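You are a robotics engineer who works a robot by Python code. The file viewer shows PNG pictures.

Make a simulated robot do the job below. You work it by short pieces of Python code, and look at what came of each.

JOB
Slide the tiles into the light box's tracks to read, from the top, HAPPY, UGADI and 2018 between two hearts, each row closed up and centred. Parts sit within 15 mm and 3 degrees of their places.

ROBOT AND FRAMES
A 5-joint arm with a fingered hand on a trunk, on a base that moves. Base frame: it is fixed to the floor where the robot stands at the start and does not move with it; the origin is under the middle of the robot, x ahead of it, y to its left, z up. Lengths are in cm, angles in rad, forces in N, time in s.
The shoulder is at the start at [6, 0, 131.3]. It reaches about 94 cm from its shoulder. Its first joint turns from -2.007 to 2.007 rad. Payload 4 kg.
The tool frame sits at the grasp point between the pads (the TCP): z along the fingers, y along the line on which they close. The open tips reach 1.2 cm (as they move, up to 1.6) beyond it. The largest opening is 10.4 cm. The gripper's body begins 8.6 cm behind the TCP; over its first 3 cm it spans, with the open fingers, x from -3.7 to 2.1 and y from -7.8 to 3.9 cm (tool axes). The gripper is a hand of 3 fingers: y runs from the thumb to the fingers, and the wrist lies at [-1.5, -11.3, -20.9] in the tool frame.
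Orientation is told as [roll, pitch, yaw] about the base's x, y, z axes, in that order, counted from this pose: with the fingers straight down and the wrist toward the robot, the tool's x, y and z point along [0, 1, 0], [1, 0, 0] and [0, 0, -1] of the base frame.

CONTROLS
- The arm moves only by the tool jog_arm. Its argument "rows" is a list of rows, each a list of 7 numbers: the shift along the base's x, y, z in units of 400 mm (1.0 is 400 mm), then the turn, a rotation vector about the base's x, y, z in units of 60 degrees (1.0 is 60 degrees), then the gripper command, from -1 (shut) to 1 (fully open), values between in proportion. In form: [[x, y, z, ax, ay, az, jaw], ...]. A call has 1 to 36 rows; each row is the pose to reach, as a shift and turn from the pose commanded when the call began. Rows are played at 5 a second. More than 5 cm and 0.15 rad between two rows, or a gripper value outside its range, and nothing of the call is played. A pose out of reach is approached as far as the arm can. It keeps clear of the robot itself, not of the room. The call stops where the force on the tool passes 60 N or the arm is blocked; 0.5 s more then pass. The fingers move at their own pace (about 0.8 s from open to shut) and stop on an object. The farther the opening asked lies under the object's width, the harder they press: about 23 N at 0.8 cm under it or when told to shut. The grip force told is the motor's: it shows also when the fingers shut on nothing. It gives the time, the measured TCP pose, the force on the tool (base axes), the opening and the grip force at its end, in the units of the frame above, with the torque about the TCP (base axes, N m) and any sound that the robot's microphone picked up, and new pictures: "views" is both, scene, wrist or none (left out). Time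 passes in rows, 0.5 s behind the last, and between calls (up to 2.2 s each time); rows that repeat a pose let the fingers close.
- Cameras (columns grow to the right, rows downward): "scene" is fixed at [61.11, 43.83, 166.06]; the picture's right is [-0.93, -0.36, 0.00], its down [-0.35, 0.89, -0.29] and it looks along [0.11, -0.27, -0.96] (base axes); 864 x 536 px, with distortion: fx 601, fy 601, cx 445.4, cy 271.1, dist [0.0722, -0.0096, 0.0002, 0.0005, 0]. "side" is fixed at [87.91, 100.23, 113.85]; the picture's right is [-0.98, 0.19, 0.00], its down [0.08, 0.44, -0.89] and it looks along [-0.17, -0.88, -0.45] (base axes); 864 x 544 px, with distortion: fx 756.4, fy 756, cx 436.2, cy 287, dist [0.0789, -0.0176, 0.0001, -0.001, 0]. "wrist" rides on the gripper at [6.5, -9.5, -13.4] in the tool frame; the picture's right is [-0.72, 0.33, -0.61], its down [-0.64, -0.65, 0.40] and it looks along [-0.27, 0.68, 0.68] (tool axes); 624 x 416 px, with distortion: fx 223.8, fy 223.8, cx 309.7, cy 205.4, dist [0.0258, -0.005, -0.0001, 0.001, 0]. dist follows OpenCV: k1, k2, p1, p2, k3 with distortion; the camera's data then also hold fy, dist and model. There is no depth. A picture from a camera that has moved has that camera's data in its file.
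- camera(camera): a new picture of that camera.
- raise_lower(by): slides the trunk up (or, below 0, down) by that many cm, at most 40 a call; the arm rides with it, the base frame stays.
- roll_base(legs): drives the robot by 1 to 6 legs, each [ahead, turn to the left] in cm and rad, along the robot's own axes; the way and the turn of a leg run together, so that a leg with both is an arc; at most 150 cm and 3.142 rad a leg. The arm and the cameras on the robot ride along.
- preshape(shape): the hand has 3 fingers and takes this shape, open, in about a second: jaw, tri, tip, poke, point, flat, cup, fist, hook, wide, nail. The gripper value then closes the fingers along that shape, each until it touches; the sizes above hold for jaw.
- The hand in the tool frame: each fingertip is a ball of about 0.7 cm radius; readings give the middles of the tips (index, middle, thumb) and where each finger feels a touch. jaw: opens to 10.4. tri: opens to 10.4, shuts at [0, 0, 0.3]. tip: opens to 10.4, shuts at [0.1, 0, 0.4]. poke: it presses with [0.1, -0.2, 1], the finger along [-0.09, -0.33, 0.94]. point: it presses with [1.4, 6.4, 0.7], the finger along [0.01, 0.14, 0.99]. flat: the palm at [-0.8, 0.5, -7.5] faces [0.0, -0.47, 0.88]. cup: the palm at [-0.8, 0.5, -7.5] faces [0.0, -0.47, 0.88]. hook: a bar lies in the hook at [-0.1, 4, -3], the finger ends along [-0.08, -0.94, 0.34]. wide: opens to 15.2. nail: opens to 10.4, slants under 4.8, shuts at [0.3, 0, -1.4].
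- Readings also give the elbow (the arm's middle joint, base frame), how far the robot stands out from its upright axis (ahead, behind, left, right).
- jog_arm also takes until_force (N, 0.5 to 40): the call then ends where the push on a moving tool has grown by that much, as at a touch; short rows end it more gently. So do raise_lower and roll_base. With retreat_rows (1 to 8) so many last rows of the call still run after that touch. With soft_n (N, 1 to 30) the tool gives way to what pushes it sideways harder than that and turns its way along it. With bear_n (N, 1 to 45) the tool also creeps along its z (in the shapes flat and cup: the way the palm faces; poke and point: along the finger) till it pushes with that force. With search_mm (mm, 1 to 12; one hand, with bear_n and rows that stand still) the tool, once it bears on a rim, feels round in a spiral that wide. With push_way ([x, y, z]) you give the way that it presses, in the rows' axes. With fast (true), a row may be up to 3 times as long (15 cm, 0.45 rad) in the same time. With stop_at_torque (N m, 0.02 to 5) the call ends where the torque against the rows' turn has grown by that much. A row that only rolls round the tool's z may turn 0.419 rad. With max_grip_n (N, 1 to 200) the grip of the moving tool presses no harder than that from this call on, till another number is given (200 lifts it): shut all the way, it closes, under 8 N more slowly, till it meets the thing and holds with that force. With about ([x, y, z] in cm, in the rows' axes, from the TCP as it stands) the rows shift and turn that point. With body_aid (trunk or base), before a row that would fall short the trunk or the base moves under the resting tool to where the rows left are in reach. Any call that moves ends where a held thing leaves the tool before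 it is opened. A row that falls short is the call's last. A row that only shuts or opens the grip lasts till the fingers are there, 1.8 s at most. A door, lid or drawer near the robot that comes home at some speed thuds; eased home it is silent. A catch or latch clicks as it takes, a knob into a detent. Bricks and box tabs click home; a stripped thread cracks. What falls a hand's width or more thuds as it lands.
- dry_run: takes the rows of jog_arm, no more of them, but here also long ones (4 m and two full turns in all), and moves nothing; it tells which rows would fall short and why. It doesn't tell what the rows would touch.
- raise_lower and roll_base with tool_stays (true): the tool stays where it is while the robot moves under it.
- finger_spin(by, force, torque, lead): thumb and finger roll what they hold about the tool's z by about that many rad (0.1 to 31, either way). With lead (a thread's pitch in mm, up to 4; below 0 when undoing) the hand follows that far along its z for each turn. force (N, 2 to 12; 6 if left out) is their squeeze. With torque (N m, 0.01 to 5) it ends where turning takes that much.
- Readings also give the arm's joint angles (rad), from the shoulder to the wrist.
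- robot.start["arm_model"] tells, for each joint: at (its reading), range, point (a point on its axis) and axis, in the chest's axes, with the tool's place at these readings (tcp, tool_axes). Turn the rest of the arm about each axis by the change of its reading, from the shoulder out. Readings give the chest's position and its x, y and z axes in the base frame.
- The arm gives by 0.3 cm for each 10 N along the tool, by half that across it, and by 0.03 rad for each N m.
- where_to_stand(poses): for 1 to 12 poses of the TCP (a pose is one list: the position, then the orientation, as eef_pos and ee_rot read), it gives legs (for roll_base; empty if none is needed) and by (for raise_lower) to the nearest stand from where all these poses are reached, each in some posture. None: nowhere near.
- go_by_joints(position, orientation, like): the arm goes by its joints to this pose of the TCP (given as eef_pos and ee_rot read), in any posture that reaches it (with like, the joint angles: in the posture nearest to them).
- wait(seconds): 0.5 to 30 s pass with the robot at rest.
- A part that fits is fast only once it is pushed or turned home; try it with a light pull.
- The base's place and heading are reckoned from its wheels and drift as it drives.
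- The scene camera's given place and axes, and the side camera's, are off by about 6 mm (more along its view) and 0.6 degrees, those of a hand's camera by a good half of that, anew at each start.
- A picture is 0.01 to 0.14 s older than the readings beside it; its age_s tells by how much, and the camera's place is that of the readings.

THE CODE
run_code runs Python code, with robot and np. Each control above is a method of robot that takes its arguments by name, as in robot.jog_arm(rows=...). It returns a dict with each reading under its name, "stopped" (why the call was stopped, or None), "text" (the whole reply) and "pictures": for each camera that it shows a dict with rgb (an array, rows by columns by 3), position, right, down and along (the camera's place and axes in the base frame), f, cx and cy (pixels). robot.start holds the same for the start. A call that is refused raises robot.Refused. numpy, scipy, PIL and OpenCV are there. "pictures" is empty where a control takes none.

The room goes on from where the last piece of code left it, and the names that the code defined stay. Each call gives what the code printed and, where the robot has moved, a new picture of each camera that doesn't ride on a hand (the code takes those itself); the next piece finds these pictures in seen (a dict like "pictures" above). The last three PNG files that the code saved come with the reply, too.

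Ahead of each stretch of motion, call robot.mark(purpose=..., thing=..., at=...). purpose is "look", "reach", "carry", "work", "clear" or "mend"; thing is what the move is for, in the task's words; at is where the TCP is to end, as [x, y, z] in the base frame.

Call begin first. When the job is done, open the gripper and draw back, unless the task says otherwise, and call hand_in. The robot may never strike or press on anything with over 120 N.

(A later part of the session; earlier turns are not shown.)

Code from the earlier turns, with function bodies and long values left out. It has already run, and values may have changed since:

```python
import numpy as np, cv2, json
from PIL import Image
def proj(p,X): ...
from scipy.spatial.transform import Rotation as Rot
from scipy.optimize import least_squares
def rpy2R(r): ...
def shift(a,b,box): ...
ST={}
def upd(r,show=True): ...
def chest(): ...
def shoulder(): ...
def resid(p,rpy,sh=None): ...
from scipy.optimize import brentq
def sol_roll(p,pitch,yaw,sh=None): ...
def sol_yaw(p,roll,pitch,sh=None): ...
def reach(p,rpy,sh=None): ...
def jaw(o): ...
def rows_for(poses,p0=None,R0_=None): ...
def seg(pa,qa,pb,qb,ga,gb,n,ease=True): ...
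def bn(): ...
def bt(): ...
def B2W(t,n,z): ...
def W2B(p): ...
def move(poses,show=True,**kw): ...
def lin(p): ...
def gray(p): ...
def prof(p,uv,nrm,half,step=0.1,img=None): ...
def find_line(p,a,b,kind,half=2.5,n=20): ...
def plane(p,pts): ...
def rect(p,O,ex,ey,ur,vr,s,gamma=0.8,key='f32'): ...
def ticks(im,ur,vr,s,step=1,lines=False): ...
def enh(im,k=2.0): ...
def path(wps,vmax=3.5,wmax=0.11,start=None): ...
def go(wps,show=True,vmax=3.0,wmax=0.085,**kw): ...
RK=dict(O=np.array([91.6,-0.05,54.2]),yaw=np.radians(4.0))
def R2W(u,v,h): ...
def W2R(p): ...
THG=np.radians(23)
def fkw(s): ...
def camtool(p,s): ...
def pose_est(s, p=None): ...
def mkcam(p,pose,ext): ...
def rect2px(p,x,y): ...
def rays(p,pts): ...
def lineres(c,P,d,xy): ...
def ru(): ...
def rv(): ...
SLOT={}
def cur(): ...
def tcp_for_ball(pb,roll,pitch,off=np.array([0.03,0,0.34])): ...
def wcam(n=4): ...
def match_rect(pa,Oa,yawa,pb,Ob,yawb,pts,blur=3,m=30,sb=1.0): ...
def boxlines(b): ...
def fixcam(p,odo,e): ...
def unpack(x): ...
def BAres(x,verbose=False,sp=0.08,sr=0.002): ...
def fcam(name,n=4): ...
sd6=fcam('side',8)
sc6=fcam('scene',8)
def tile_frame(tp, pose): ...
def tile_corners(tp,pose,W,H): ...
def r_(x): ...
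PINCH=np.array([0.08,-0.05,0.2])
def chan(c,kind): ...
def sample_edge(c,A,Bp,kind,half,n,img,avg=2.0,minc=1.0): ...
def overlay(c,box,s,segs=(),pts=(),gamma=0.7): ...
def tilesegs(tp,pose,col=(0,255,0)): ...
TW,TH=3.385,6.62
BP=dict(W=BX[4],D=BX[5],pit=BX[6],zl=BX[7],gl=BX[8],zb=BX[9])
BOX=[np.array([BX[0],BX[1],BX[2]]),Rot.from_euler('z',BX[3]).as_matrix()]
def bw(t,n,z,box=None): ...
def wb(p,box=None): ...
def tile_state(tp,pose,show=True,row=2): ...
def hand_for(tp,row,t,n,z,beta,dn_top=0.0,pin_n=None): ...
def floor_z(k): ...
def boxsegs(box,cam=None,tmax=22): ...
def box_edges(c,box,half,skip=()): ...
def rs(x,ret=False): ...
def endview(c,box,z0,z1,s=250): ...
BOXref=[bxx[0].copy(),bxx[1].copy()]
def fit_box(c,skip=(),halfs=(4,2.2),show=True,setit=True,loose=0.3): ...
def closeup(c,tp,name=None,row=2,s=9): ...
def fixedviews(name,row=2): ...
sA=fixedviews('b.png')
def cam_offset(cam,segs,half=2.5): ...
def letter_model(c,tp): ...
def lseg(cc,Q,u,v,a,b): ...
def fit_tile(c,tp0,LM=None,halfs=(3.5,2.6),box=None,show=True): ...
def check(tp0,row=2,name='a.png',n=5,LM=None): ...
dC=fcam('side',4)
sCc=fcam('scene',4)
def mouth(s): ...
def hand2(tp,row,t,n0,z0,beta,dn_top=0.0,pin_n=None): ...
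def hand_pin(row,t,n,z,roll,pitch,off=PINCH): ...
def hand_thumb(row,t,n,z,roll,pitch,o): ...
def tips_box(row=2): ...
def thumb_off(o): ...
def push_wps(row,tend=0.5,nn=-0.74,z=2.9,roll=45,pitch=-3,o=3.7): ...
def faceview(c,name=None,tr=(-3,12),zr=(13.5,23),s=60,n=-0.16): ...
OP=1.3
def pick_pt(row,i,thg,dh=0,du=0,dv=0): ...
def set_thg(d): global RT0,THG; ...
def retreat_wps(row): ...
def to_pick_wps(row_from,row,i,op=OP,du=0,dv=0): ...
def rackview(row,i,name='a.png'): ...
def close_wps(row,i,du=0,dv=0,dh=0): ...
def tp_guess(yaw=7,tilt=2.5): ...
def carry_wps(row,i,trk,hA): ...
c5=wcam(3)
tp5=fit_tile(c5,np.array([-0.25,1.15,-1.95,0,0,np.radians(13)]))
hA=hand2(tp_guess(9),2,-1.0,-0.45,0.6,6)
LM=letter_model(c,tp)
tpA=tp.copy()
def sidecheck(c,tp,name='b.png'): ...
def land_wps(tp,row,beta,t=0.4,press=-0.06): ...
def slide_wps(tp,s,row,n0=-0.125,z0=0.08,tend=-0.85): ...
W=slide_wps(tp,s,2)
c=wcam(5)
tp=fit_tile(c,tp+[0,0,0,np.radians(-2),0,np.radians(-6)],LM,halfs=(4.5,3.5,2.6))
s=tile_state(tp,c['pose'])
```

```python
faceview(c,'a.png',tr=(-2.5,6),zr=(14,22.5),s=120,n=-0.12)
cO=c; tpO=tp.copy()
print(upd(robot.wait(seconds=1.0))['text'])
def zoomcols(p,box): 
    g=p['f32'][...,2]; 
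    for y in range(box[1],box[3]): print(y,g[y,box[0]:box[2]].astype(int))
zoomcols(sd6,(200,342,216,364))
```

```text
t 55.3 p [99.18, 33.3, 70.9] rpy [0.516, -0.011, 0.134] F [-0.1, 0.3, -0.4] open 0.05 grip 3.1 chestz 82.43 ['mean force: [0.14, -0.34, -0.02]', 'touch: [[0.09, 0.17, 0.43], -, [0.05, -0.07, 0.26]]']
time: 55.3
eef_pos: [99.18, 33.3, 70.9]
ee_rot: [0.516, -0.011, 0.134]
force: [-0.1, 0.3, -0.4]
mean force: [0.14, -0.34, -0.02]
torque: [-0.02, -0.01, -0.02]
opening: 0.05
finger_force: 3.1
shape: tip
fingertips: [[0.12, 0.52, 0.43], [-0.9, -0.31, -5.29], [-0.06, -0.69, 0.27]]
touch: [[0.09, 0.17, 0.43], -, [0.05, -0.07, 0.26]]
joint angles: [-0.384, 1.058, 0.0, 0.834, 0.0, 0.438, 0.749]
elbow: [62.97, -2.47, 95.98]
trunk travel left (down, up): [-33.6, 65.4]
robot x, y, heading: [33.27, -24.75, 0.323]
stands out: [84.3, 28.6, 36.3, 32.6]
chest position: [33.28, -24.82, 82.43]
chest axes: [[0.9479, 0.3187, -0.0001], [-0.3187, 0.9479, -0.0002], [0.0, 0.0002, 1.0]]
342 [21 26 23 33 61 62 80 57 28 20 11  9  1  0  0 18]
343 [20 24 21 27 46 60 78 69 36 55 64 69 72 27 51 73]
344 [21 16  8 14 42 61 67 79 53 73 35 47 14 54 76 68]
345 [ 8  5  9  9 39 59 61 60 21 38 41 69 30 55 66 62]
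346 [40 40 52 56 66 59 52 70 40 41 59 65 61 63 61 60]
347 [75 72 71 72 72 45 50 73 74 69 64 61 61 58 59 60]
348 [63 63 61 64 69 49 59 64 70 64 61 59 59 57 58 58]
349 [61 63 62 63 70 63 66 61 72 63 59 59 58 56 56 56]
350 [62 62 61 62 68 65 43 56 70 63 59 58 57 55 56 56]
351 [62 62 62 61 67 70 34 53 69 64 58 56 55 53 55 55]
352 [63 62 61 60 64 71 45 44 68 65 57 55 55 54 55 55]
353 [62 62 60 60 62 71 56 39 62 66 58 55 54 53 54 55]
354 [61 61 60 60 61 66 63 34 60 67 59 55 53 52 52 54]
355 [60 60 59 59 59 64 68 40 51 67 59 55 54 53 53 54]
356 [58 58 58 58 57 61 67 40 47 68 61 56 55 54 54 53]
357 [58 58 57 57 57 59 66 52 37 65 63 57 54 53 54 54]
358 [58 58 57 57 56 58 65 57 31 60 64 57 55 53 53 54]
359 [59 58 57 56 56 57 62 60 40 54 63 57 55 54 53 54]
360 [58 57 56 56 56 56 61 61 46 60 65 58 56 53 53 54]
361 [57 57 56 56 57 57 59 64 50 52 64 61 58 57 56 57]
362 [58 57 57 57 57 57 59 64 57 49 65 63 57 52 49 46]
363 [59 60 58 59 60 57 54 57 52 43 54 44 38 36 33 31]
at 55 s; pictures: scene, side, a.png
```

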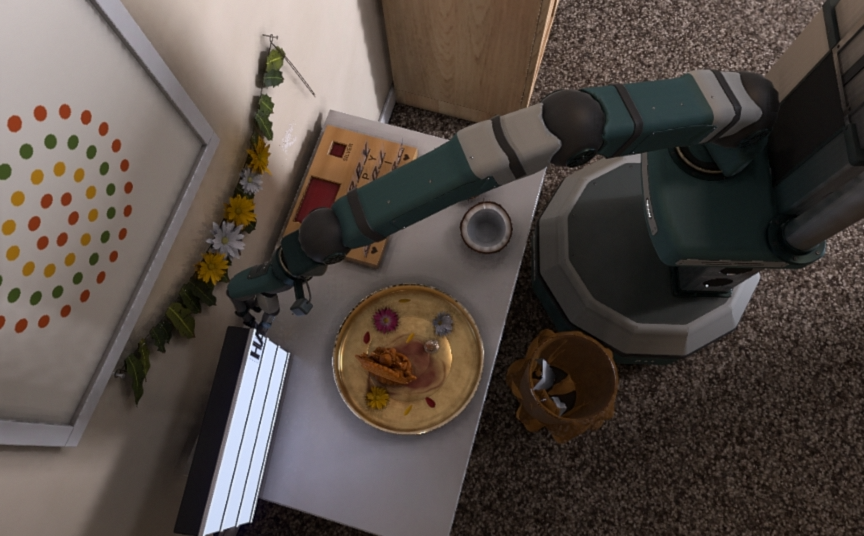

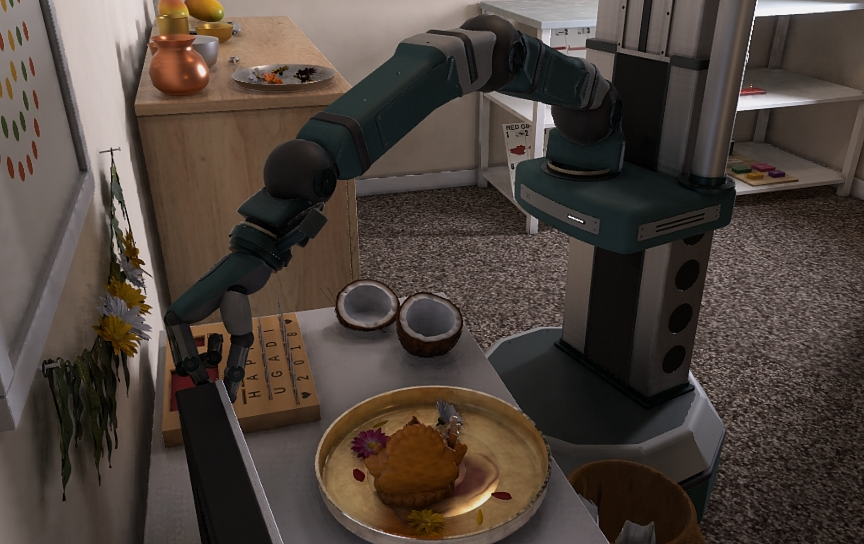

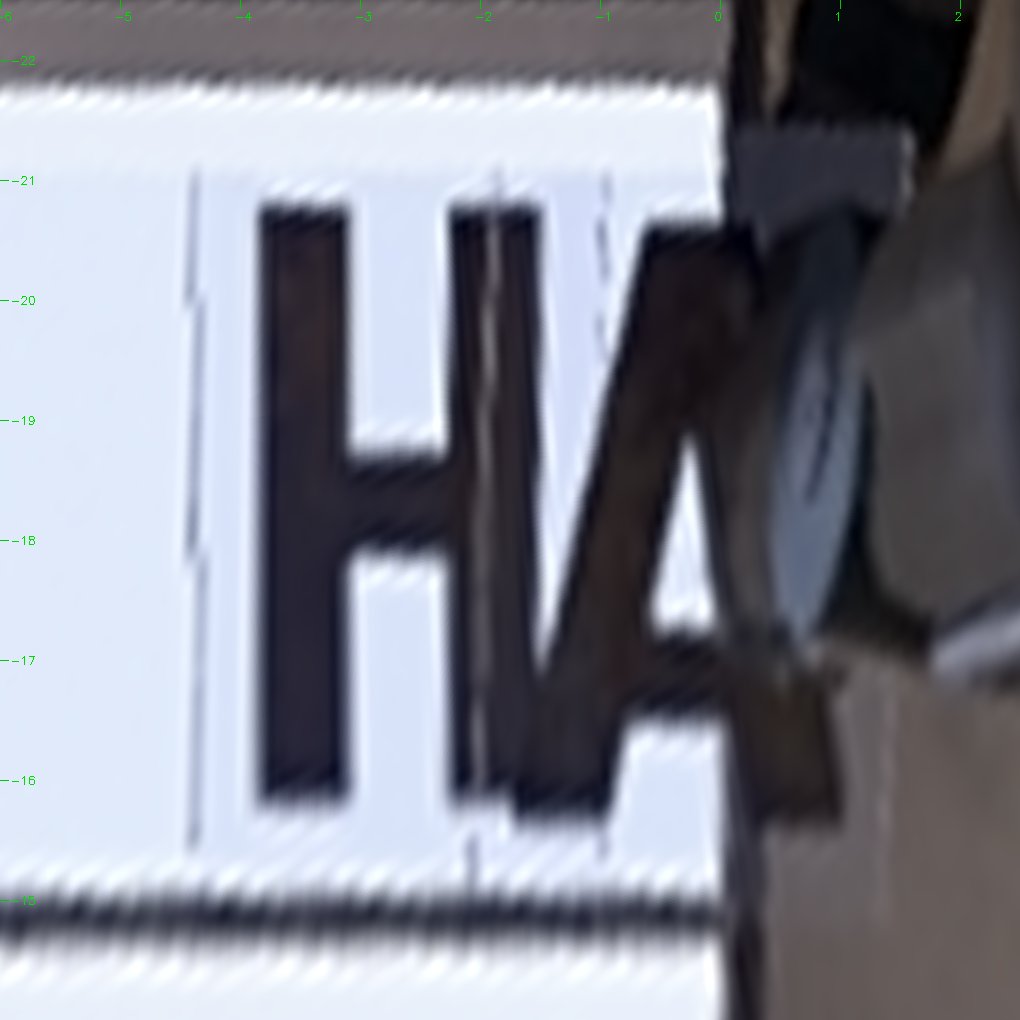

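```python
robot.mark(purpose='mend',thing='tile A, which overlaps tile H',at=bw(-2.3,-0.25,floor_z(2)+5).tolist())
ro,pi_=ST['ee_rot'][:2]; pin=s['pin']
h1=hand_pin(2,pin[0]-1.3,-0.19,pin[2],ro+np.radians(0.5),pi_)
h2=hand2(tp,2,0.78,-0.13,0.11,4.6,0.0)
tile_state(tp,(h1[0],rpy2R(sol_yaw(*h1)))); tile_state(tp,(h2[0],rpy2R(sol_yaw(*h2))))
go([(*h1,-1,3),(*h2,-1,2)])
c,tp,s=check(tp,LM=LM); print(mouth(s)); faceview(c,'b.png',tr=(-2.5,6),zr=(14,22.5),s=100,n=-0.12)
```

```text
BL [ 0.78 -0.17  0.17] TL [ 0.51 -0.18  6.78] pinch [-2.08 -0.19  4.94] beta 2.4 toe-out -0.2
  BL [ 0.78 -0.1   0.17] TL [ 0.25 -0.12  6.77] pinch [-2.27 -0.22  4.83] beta 4.6 toe-out -2.2
t 56.7 p [99.52, 31.69, 70.93] rpy [0.561, -0.002, 0.077] F [-0.6, 0.3, -0.5] open 0.05 grip 2.8 chestz 82.43 ['touch: [[0.11, 0.02, 0.41], -, [0.06, -0.17, 0.35]]', "joints allow a turn about the tool's z of: [0.0, 0.0]"]
   err [ 0.06 -0.13  0.17] [-0.12  0.16 -0.04] tips [[0.12, 0.52, 0.43], [-0.9, -0.31, -5.29], [-0.06, -0.69, 0.27]] box [-2.54 -0.15 70.93]
box: dn 0.02 dt 0.01 dz 0.11 rot [-0.02 -0.06  0.05] bad: {}
tile: in-plane -2.6 tilt 1.4 yaw 7.9 | pinch 0.71 from right, 1.72 from top | mad 0.06 out 0 n [0, 5, 7, 5] 21
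  BL [ 0.7  -0.22  0.24] TL [ 0.18 -0.18  6.84] pinch [-2.35 -0.21  4.91] beta 4.5 toe-out -0.3
(array([ 0.  , -0.23,  0.18]), array([ 0.  , -0.19,  6.83]))
at 57 s; pictures: scene, side, a.png, b.png
```

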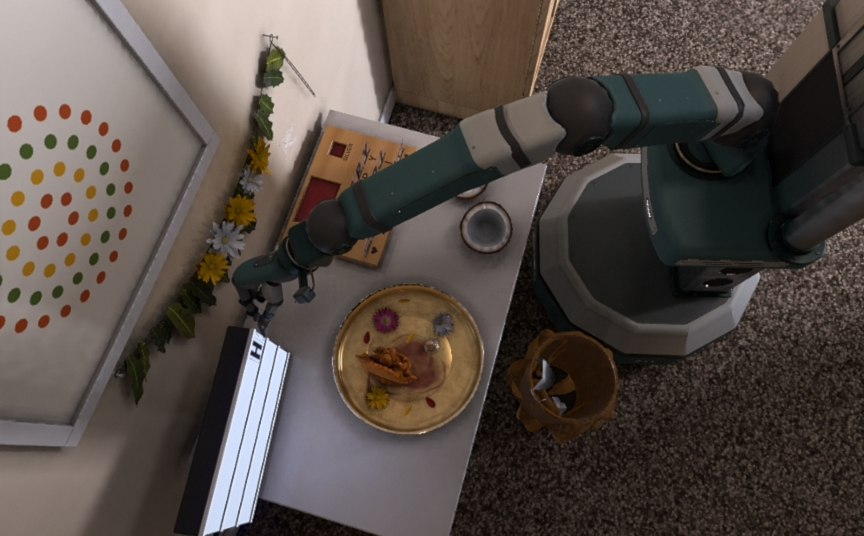

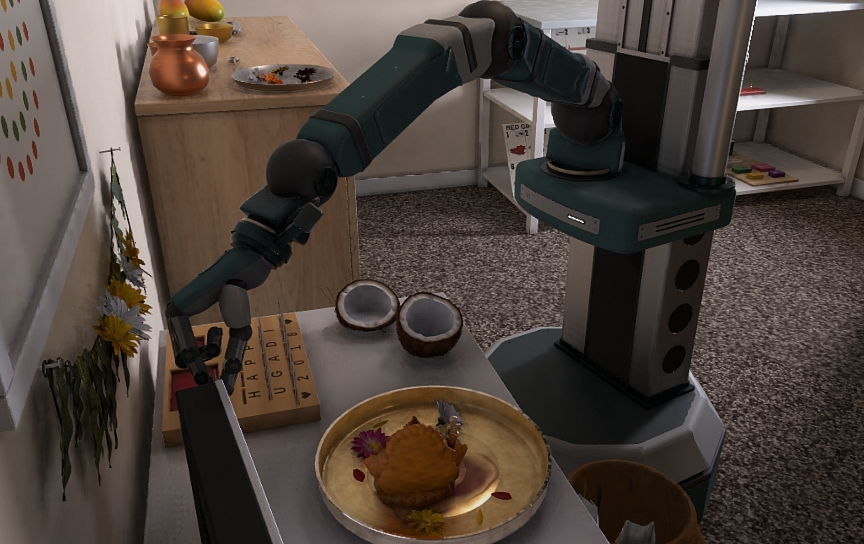

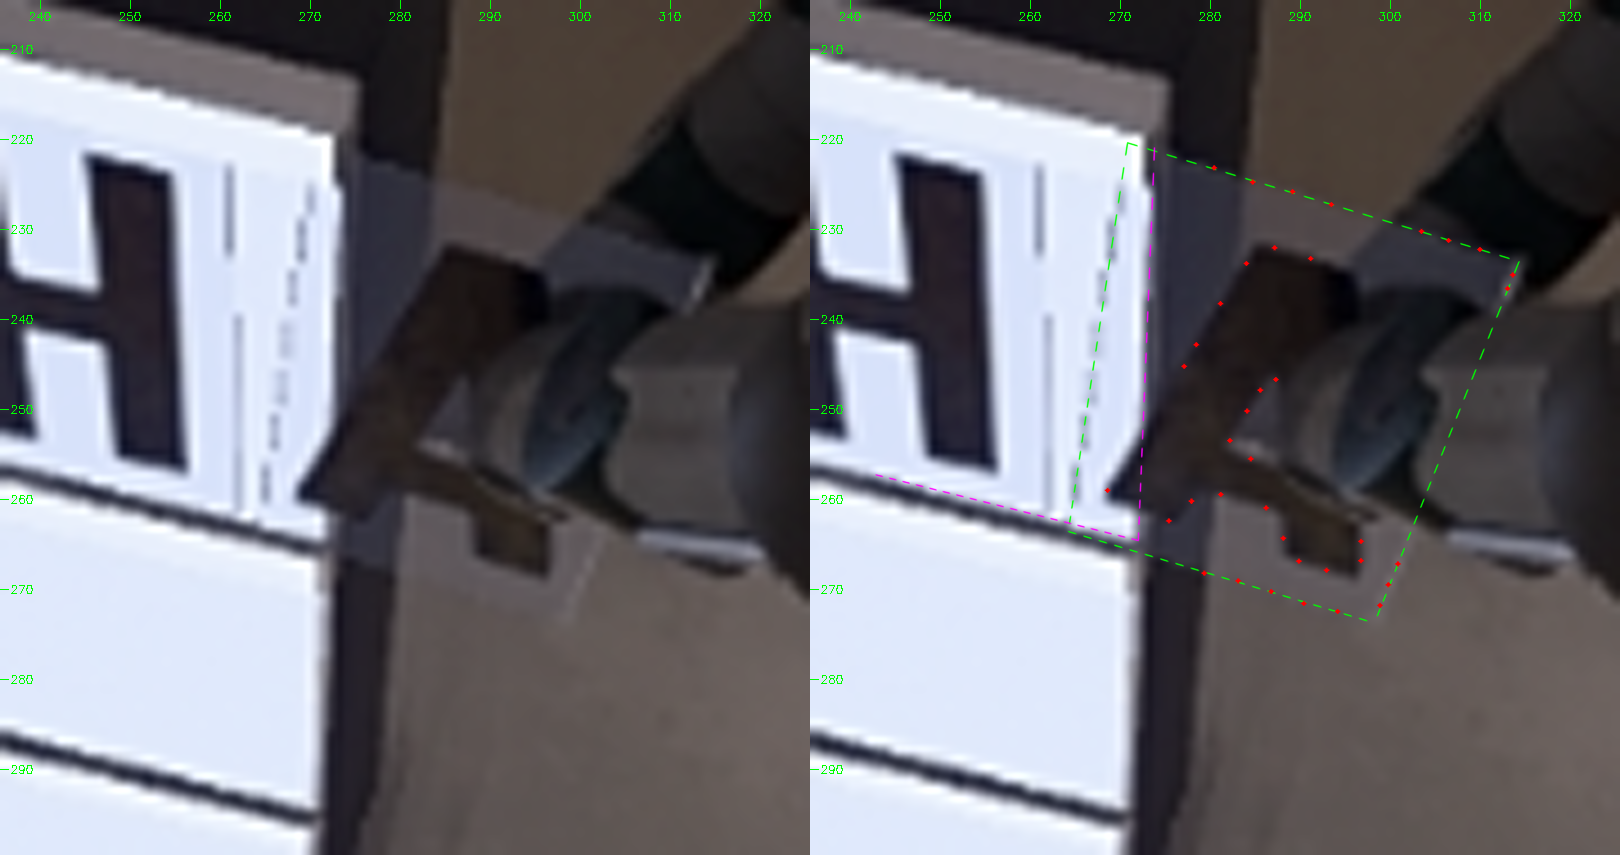

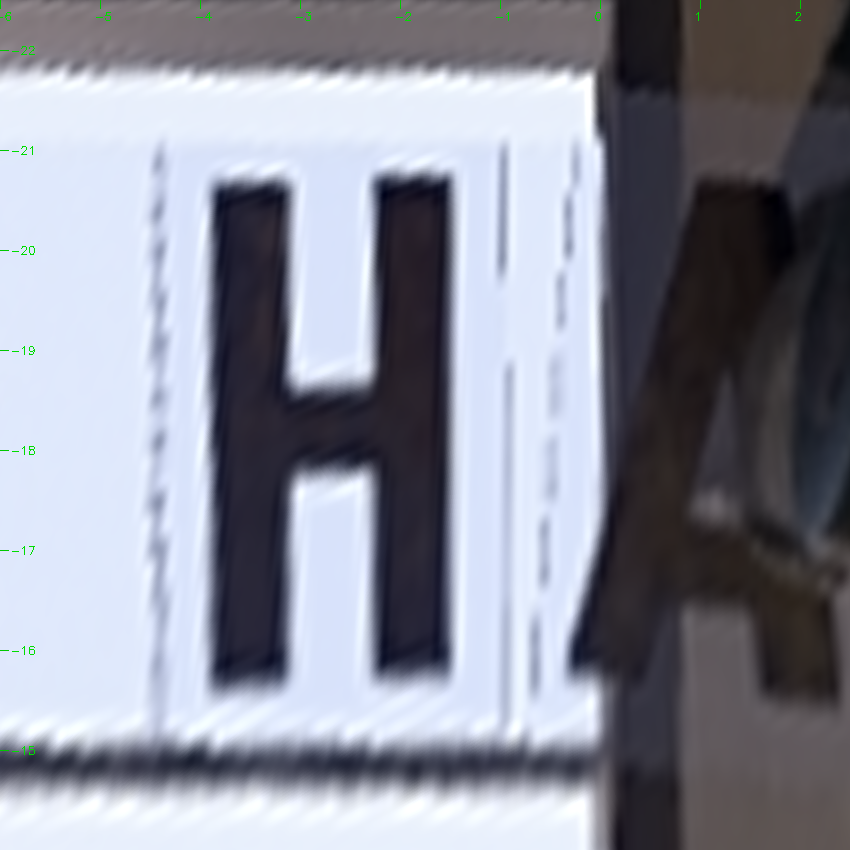

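```python
BOXref[0]=BOXref[0]+np.array([0,0,0.05])+0.015*bn()
def fit_box(c,skip=(),halfs=(4,2.2),show=True,setit=True,loose=0.06):
    O0,Q0=BOXref[0].copy(),BOXref[1].copy(); piv=np.array([0,0,14.])
    def mk(x):
        Q=Q0@Rot.from_rotvec(x[3:]).as_matrix(); return [O0+Q0@piv+Q0@x[:3]-Q@piv,Q]
    x=np.zeros(6)
    for half in halfs:
        E=box_edges(c,mk(x),half,skip); Er={k:rays(c,p) for k,p in E.items()}
        def f(x,ret=False):
            L=boxsegs(mk(x),c); o={k:lineres(c,L[k][0],L[k][1]-L[k][0],xy) for k,xy in Er.items()}
            if ret: return o
            return np.concatenate([e/(0.15 if k[0]=='d' else 0.25)/np.sqrt(max(1,len(e)/4)) for k,e in o.items()]+[x/np.array([loose,loose,0.04,0.0015,0.0015,0.002])])
        so=least_squares(f,x,loss='soft_l1'); x=so.x
    box=mk(x); c['bpts']=np.vstack(list(E.values())); c['box']=box; c['bx']=x
    res={k:round(float(np.median(e)),2) for k,e in f(x,True).items()}
    if show: print('box: dn %.2f dt %.2f dz %.2f rot'%tuple(x[:3]),np.degrees(x[3:]),'bad:',{k:v for k,v in res.items() if abs(v)>0.4})
    if setit: BOX[:]=box
    return box
fit_box(c); s=tile_state(tp,c['pose'])
ro,pi_=ST['ee_rot'][:2]
W=[(*hand_pin(2,-2.1,-0.19,4.9,ro+np.radians(1.2),pi_),-1,2),(*hand_pin(2,-1.55,-0.22,4.93,ro+np.radians(2.6),pi_),-1,2)]
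for w in W: tile_state(tp,(w[0],rpy2R(sol_yaw(*w[:3]))))
robot.mark(purpose='work',thing='slide tile A into the top track',at=bw(-0.9,-0.2,floor_z(2)+5.1).tolist())
go(W)
c,tp,s=check(tp,LM=LM); print(mouth(s)); faceview(c,'b.png',tr=(-2.5,6),zr=(14,22.5),s=100,n=-0.12)
```

```text
box: dn 0.00 dt 0.01 dz 0.06 rot [-0.01 -0.05  0.05] bad: {}
  BL [ 0.7  -0.22  0.25] TL [ 0.18 -0.19  6.84] pinch [-2.35 -0.21  4.92] beta 4.5 toe-out -0.3
  BL [ 1.04 -0.14  0.29] TL [ 0.39 -0.13  6.88] pinch [-2.1  -0.19  4.9 ] beta 5.7 toe-out -1.1
  BL [ 1.7  -0.12  0.4 ] TL [ 0.89 -0.14  6.97] pinch [-1.55 -0.22  4.93] beta 7.1 toe-out -1.7
t 57.9 p [99.34, 32.46, 70.89] rpy [0.612, -0.006, 0.051] F [0.4, -0.5, 0.0] open 0.05 grip 3.1 chestz 82.43 ['touch: [[0.13, -0.02, 0.37], -, [0.1, -0.11, 0.38]]', "joints allow a turn about the tool's z of: [0.0, 0.0]"]
   err [ 0.04 -0.02 -0.03] [ 0.32 -0.23 -0.04] tips [[0.12, 0.52, 0.43], [-0.9, -0.31, -5.29], [-0.06, -0.69, 0.27]] box [-1.75 -0.16 70.89]
box: dn 0.03 dt -0.03 dz 0.00 rot [ 0.03 -0.1  -0.01] bad: {}
tile: in-plane -7.0 tilt 1.8 yaw 7.7 | pinch 0.71 from right, 1.71 from top | mad 0.06 out 1 n [0, 5, 4, 3] 19
  BL [ 1.43 -0.15  0.21] TL [ 1.1  -0.14  6.82] pinch [-1.49 -0.23  4.97] beta 2.9 toe-out -1.8
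(array([ 0.  , -0.19,  0.14]), array([ 0.  , -0.17,  6.77]))
at 58 s; pictures: scene, side, a.png, b.png
```

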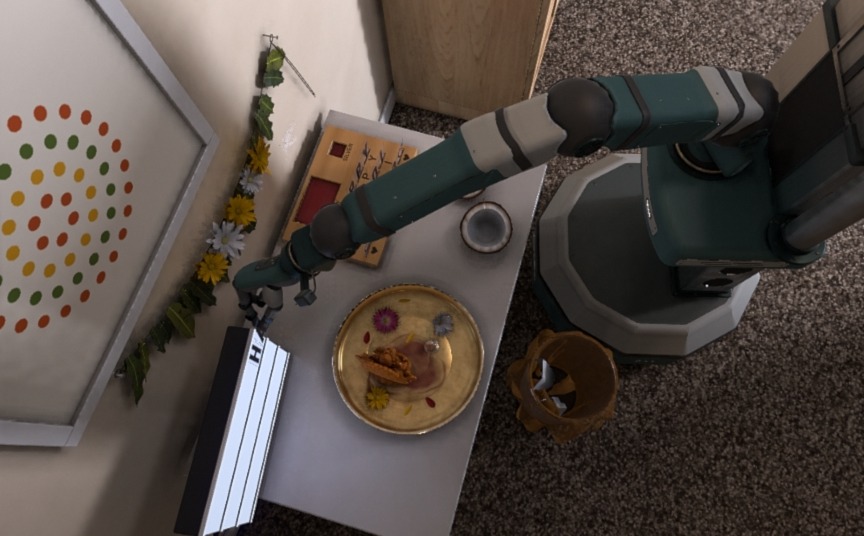

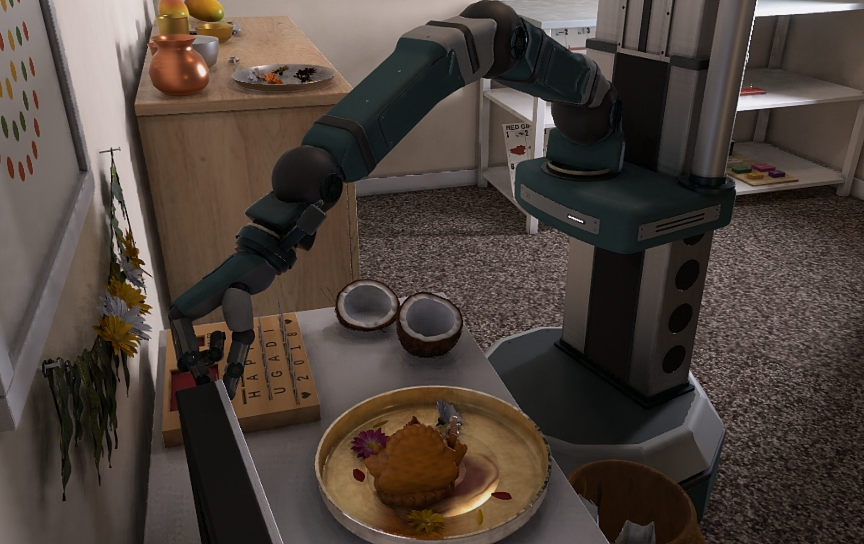

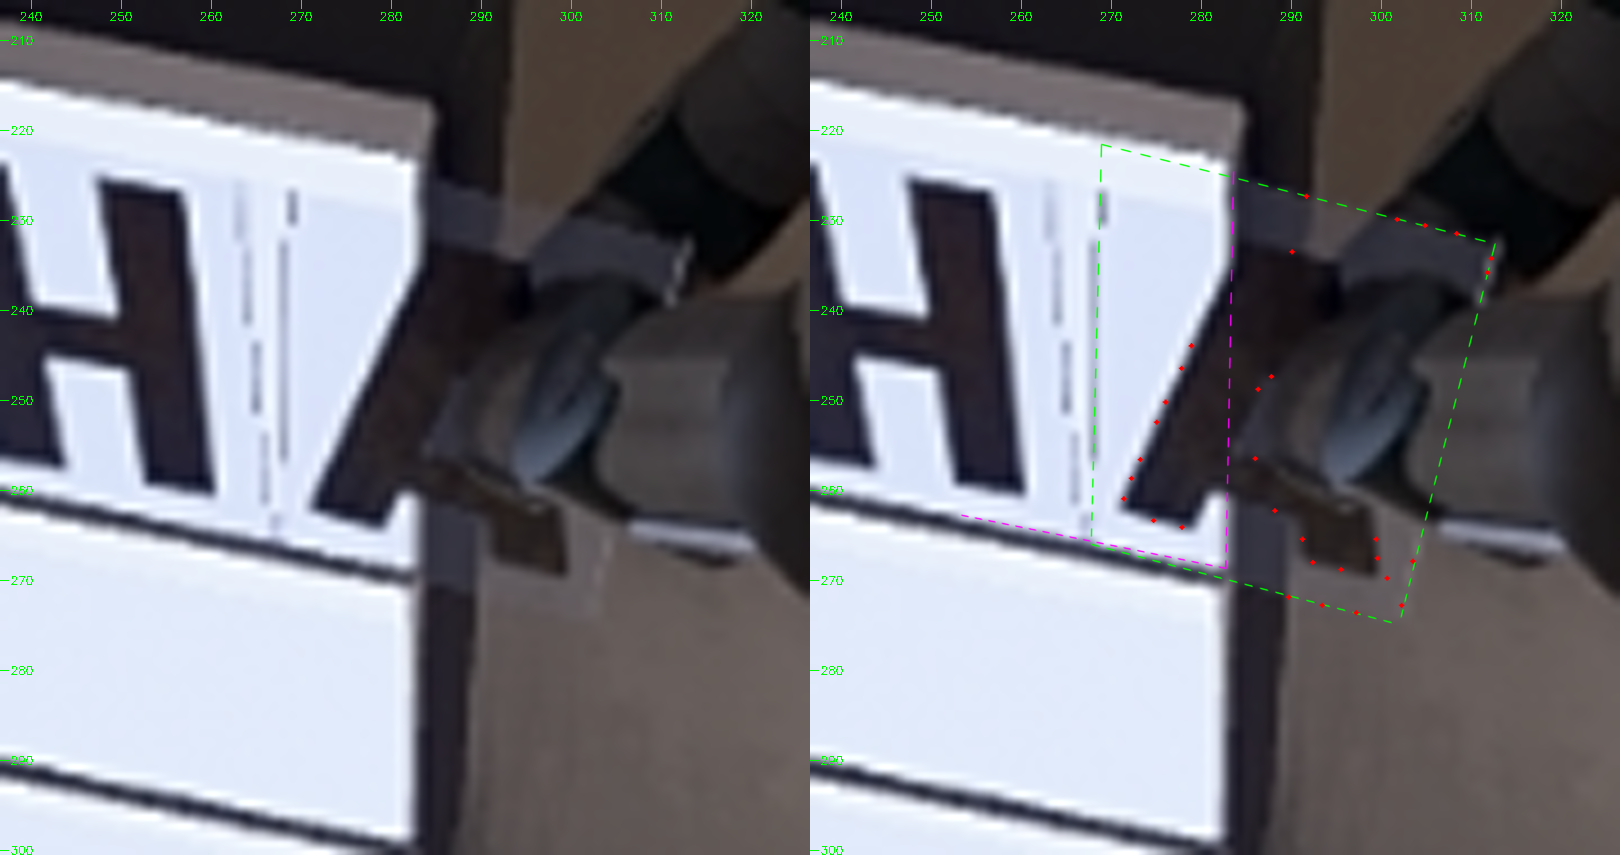

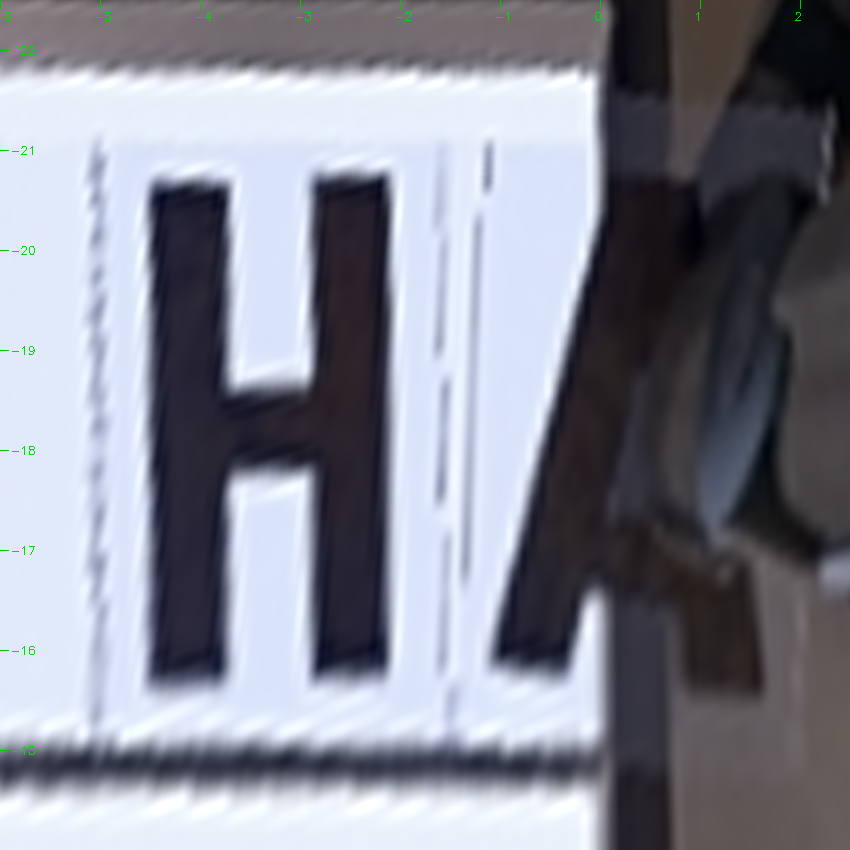

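```python
ro,pi_=ST['ee_rot'][:2]
hE=hand_pin(2,-0.8,-0.25,5.02,ro+np.radians(0.8),pi_)
def release_wps(row,hE,z=3.1):
    return [(*hE,jaw(1.4),1),(*hand_thumb(row,-1.9,-1.7,4.2,38,-2,2.6),2),(*hand_thumb(row,-2.55,-1.0,z+0.2,43,-3,3.7),2),(*hand_thumb(row,-2.5,-0.3,z,45,-3,3.7),1)]
go([(*hE,-1,2)]+release_wps(2,hE))
c=wcam(); fit_box(c); print(tips_box()); faceview(c,'a.png',tr=(-3.5,8),zr=(14,22.5),s=90,n=-0.12)
```

```text
t 60.5 p [101.97, 31.26, 69.17] rpy [0.777, -0.045, -0.061] F [-0.1, -0.4, 0.0] open 3.7 grip 0.2 chestz 82.43 ["joints allow a turn about the tool's z of: [0.0, 0.0]"]
   err [-0.08 -0.   -0.07] [-0.48  0.42  0.3 ] tips [[-0.01, 2.53, 0.36], [-0.88, -0.35, -4.64], [-0.05, -2.64, 0.26]] box [-3.5   2.15 69.17]
box: dn 0.01 dt -0.01 dz -0.03 rot [ 0.03 -0.07  0.12] bad: {}
[[-3.95  4.58  3.2 ]
 [-7.06  0.54  6.03]
 [-2.59 -0.4   3.02]]
at 60 s; pictures: scene, side, a.png
```

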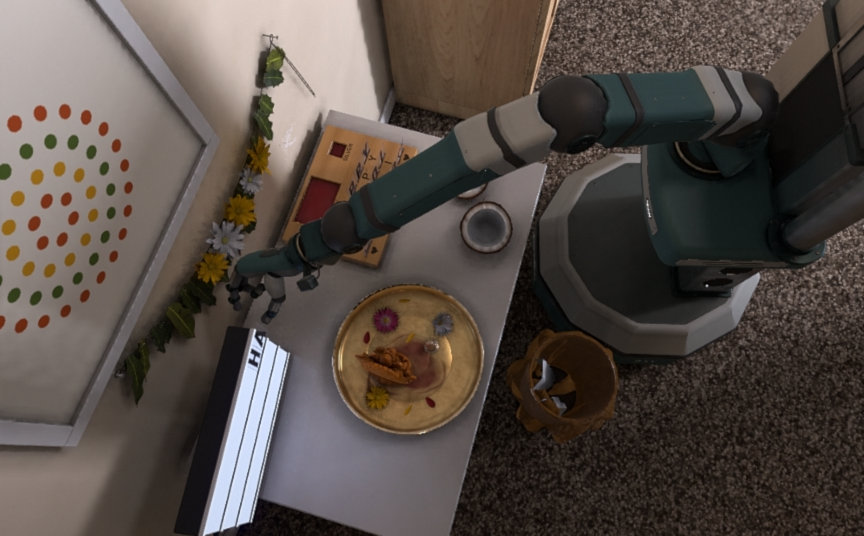

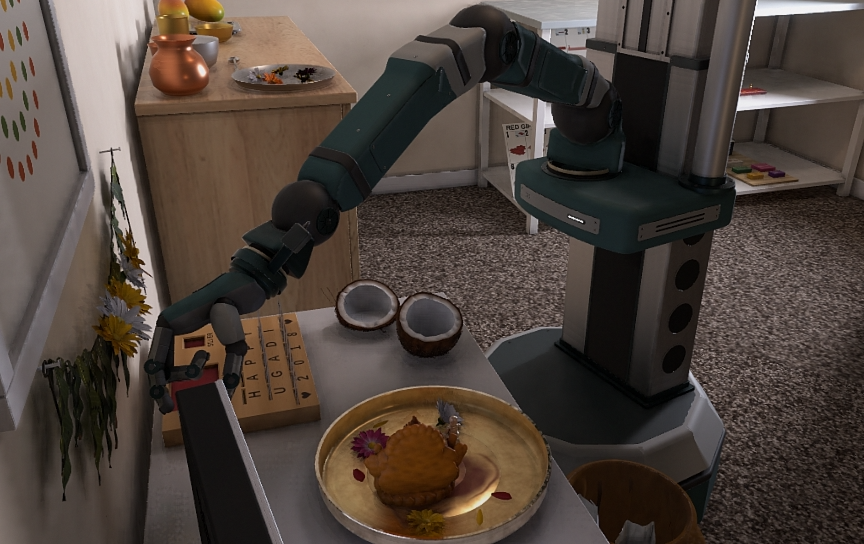

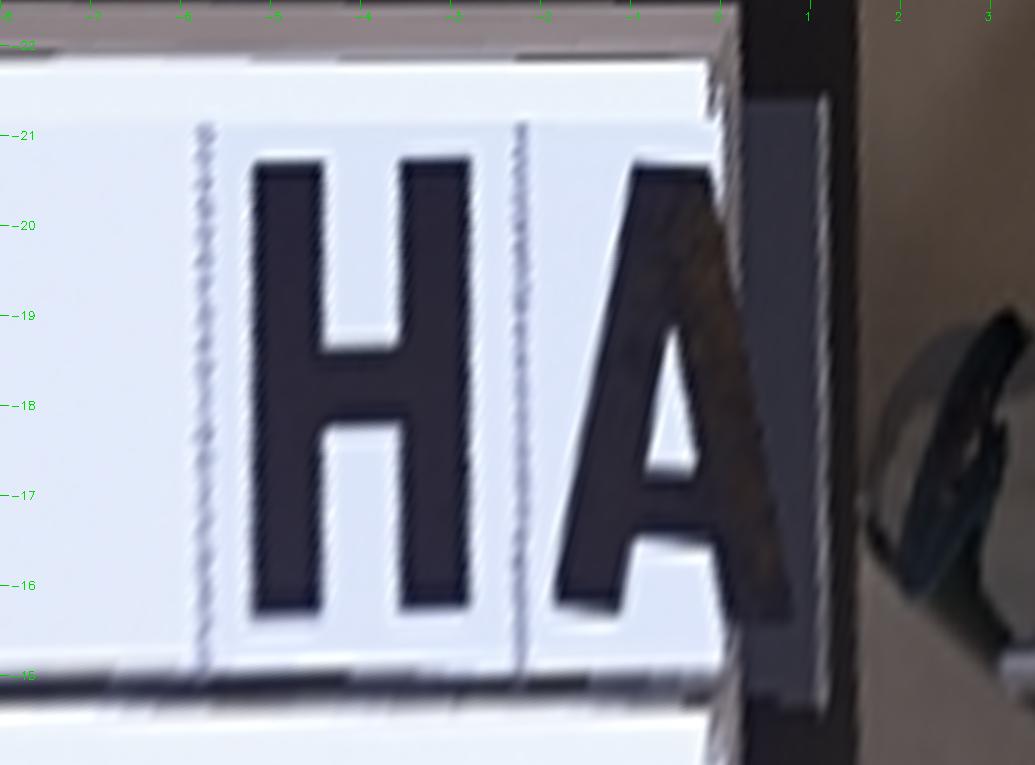

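```python
def push_wps(row,tend=0.6,nn=-0.72,z=3.1,roll=45,pitch=-3,o=3.7):
    return [(*hand_thumb(row,-1.1,-0.35,z,roll,pitch,o),2),(*hand_thumb(row,-0.45,nn+0.12,z,roll,pitch,o),1),(*hand_thumb(row,0.1,nn,z,roll,pitch,o),1),(*hand_thumb(row,tend,nn,z,roll,pitch,o),1)]
go(push_wps(2),until_force=5)
c=wcam(); fit_box(c); print(tips_box()); faceview(c,'a.png',tr=(-2,10),zr=(14,22.5),s=90,n=-0.12)
```

```text
t 62.4 p [101.03, 34.23, 69.29] rpy [0.788, -0.054, -0.029] F [-0.1, 0.0, 0.3] open 3.82 grip 0.0 chestz 82.43 ['touch: [-, -, [0.31, -2.1, 0.54]]', "joints allow a turn about the tool's z of: [0.0, 0.0]"]
   err [ 0.09 -0.07  0.08] [ 0.15 -0.09  0.03] tips [[-0.01, 2.53, 0.36], [-0.88, -0.35, -4.64], [-0.03, -2.67, 0.33]] box [-0.39  1.88 69.29]
box: dn 0.08 dt -0.01 dz 0.03 rot [ 0.04 -0.11  0.28] bad: {}
[[-0.76  4.28  3.29]
 [-4.01  0.3   6.05]
 [ 0.52 -0.75  3.03]]
at 62 s; pictures: scene, side, a.png
```

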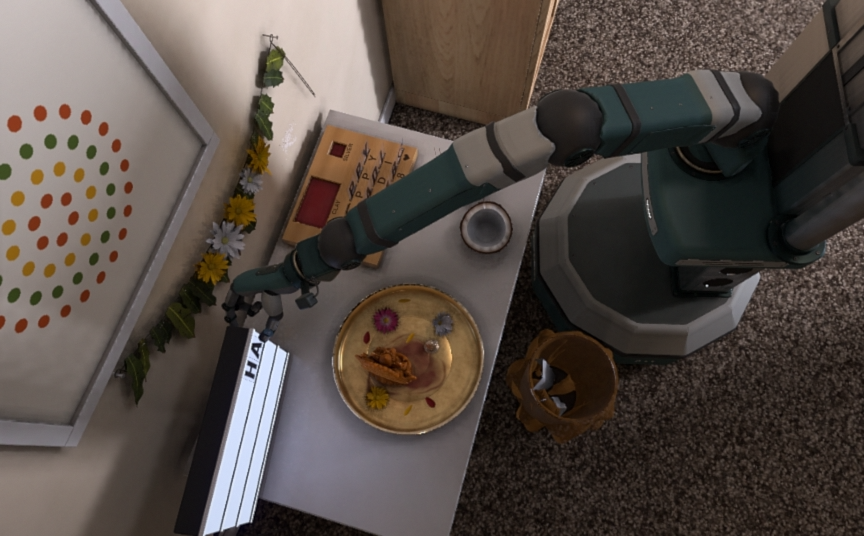

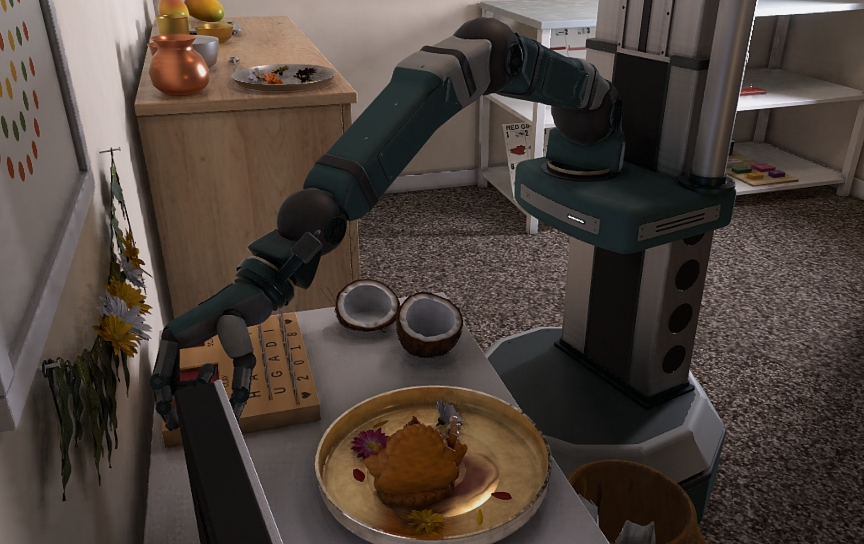

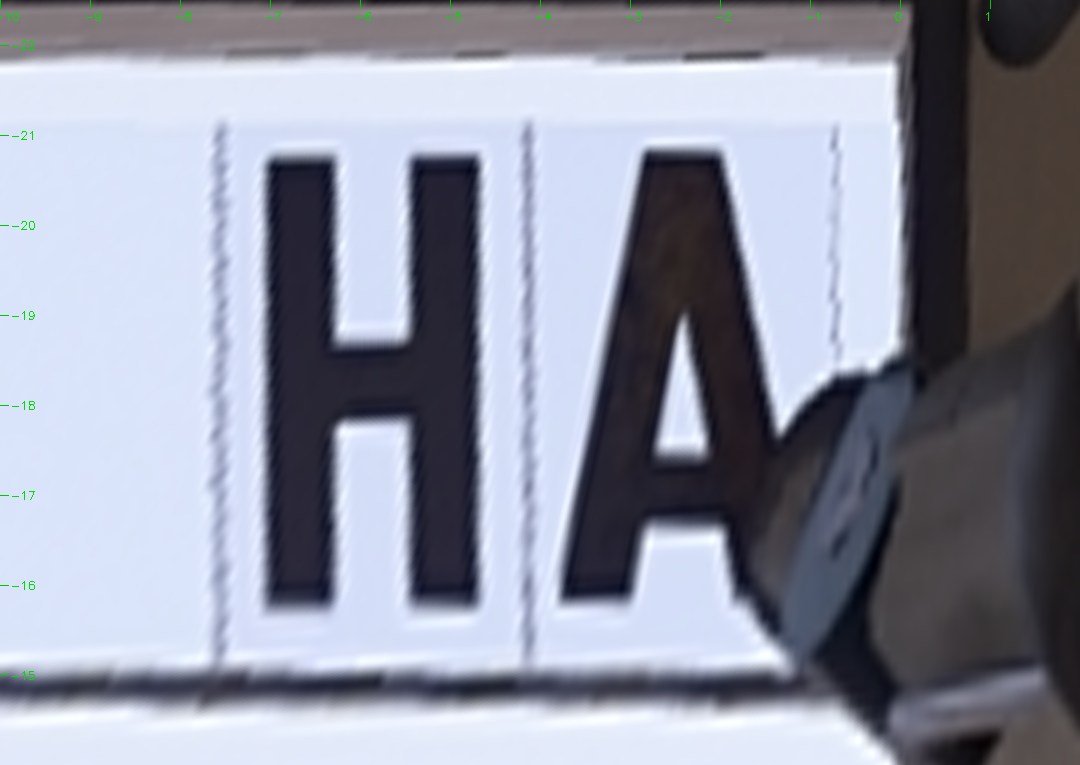

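```python
def fixed_edges(s_,d_,box,half=2.5):
    Hb=3*BP['pit']+BP['web']; f=lambda *a:bw(*a,box); out={}
    SG={'s_d0':(s_,f(3,-0.25,0.7),f(28,-0.25,0.7),'dark',12),'s_dif':(s_,f(2,BP['dif'],Hb),f(28,BP['dif'],Hb),'down',14),'s_back':(s_,f(2,BP['D'],Hb),f(28,BP['D'],Hb),'up',14),
        's_R':(s_,f(0,3.2,Hb),f(0,1.0,Hb),'down',4),'s_L':(s_,f(BP['W'],-0.0,20.5),f(BP['W'],-0.0,16),'down',4),'s_L2':(s_,f(BP['W'],-0.0,6),f(BP['W'],-0.0,2),'down',4),
        'd_dif':(d_,f(1,BP['dif'],Hb),f(17,BP['dif'],Hb),'down',14),'d_R':(d_,f(0,3.2,Hb),f(0,1.6,Hb),'down',4)}
    for k,(cam,A,Bp,kind,n) in SG.items():
        p=sample_edge(cam,A,Bp,kind,half+(1.2 if kind=='dark' else 0),n,chan(cam,'gray'),1.5,6)
        if len(p)>1: out[k]=(cam,wb(A,box),wb(Bp,box),rays(cam,p))
    return out
def fe_res(E,box): return {k:lineres(cam,bw(*A,box),bw(*Bp,box)-bw(*A,box),xy) for k,(cam,A,Bp,xy) in E.items()}
BOX0=[BOXref[0].copy(),BOXref[1].copy()]
FE0={k:(np.median(v[:len(v)//2]),np.median(v[len(v)//2:])) for k,v in fe_res(fixed_edges(sc6,sd6,BOX0),BOX0).items()}; print(FE0)
def track_box(setit=True,pics=None):
    s_,d_=pics or (fcam('scene',4),fcam('side',4)); E=fixed_edges(s_,d_,BOXref,3.0)
    def mk(x): return [BOX0[0]+BOX0[1]@np.array([x[0],x[1],0]),BOX0[1]@Rot.from_euler('z',x[2]).as_matrix()]
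    def f(x,ret=False):
        o={k:v-np.linspace(1.25*FE0[k][0]-0.25*FE0[k][1],1.25*FE0[k][1]-0.25*FE0[k][0],len(v)) for k,v in fe_res(E,mk(x)).items() if k in FE0}
        return o if ret else np.concatenate([v/0.15 for v in o.values()])
    x=least_squares(f,np.zeros(3),loss='cauchy').x
    print('box moved: n %.3f t %.3f yaw %.2f'%(x[0],x[1],np.degrees(x[2])),{k:round(float(np.median(v)),2) for k,v in f(x,True).items() if abs(np.median(v))>0.2})
    if setit: BOXref[:]=mk(x); BOX[:]=mk(x)
    return s_,d_
track_box(False,sA); track_box(False,(sCc,dC)); _=track_box()
```

```text
{'s_d0': (np.float64(-0.19166015275405568), np.float64(-0.14687130743136517)), 's_dif': (np.float64(-0.6428403921134012), np.float64(-0.6974125969360739)), 's_back': (np.float64(-0.6416480928954017), np.float64(-0.661868726164198)), 's_R': (np.float64(-0.2625860563223734), np.float64(-0.19832373223454336)), 's_L2': (np.float64(0.058308250344626056), np.float64(-0.5566309056765542)), 'd_dif': (np.float64(-0.025407228921280587), np.float64(0.22993115650737883)), 'd_R': (np.float64(-0.45548497361370843), np.float64(-0.32591711581072313))}
box moved: n -0.001 t -0.006 yaw -0.01 {}
box moved: n -0.002 t -0.002 yaw -0.01 {}
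box moved: n 0.102 t 0.001 yaw 0.22 {}
at 62 s; pictures: none, as the robot has not moved
```

```python
def theta_for(row,i,m):
    p=R2W(SLOT[row,i][1]+1.07,SLOT[row,i][2],3.75); return np.degrees(sol_roll(p,0,RK['yaw']-np.radians(m))[0])
def plan_pick(row,i,trk,m=6.0,beta=6.0,e=-2.5):
    set_thg(theta_for(row,i,m)); psi=0.75*m
    f=lambda g:tile_state(np.r_[tp_guess(psi)[:3],np.radians(-g),tp_guess(psi)[4:]],(lambda h:(h[0],rpy2R(sol_yaw(*h))))(hand2(np.r_[tp_guess(psi)[:3],np.radians(-g),tp_guess(psi)[4:]],trk,0.4,-0.1,0.5,beta)),False,trk)['e']-e
    g=brentq(f,-8,25); print('theta %.1f gamma %.1f'%(np.degrees(THG),g)); return g,psi
ARR=np.array([0.14,-0.2,0.08])   # usual overshoot of the move from the box to the rack
def to_pick_wps(row_from,row,i,op=OP,arr=ARR):
    z=max(floor_z(row_from)+4.5,12.5) if row_from<2 else 16.5
    pk=lambda dh:pick_pt(row,i,THG,dh)-arr
    return [(bw(-7,-1.2,z),np.radians(36),0,jaw(2.0),3),(pk(3.2)+[0,1.5,1.2],THG,0,jaw(op),None),(pk(2.2),THG,0,jaw(op),2),(pk(0),THG,0,jaw(op),3)]
gam,psi=plan_pick(0,2,2)
robot.mark(purpose='reach',thing='tile P',at=pick_pt(0,2,THG).tolist())
go(retreat_wps(2)+to_pick_wps(2,0,2))
c=rackview(0,2); _=track_box()
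```

```text
theta 14.9 gamma 9.9
t 66.9 p [99.45, -1.4, 57.21] rpy [0.266, -0.008, -0.033] F [0.7, -0.6, 0.2] open 1.54 grip 0.1 chestz 82.43 ['touch: [-, -, [-0.12, -3.29, -1.49]]', "joints allow a turn about the tool's z of: [0.0, 0.0]"]
   err [-0.08 -0.04 -0.03] [ 0.37 -0.46 -0.17] tips [[0.15, 1.35, 0.42], [-0.91, -0.32, -4.75], [0.02, -1.51, 0.29]] box [-34.81  -7.48  57.21]
pinch in rack [0.84 7.89 3.42] slot ('P', 0.0, 8.13) misalign 6.1
box moved: n 0.100 t 0.007 yaw 0.22 {}
at 67 s; pictures: scene, side, a.png
```

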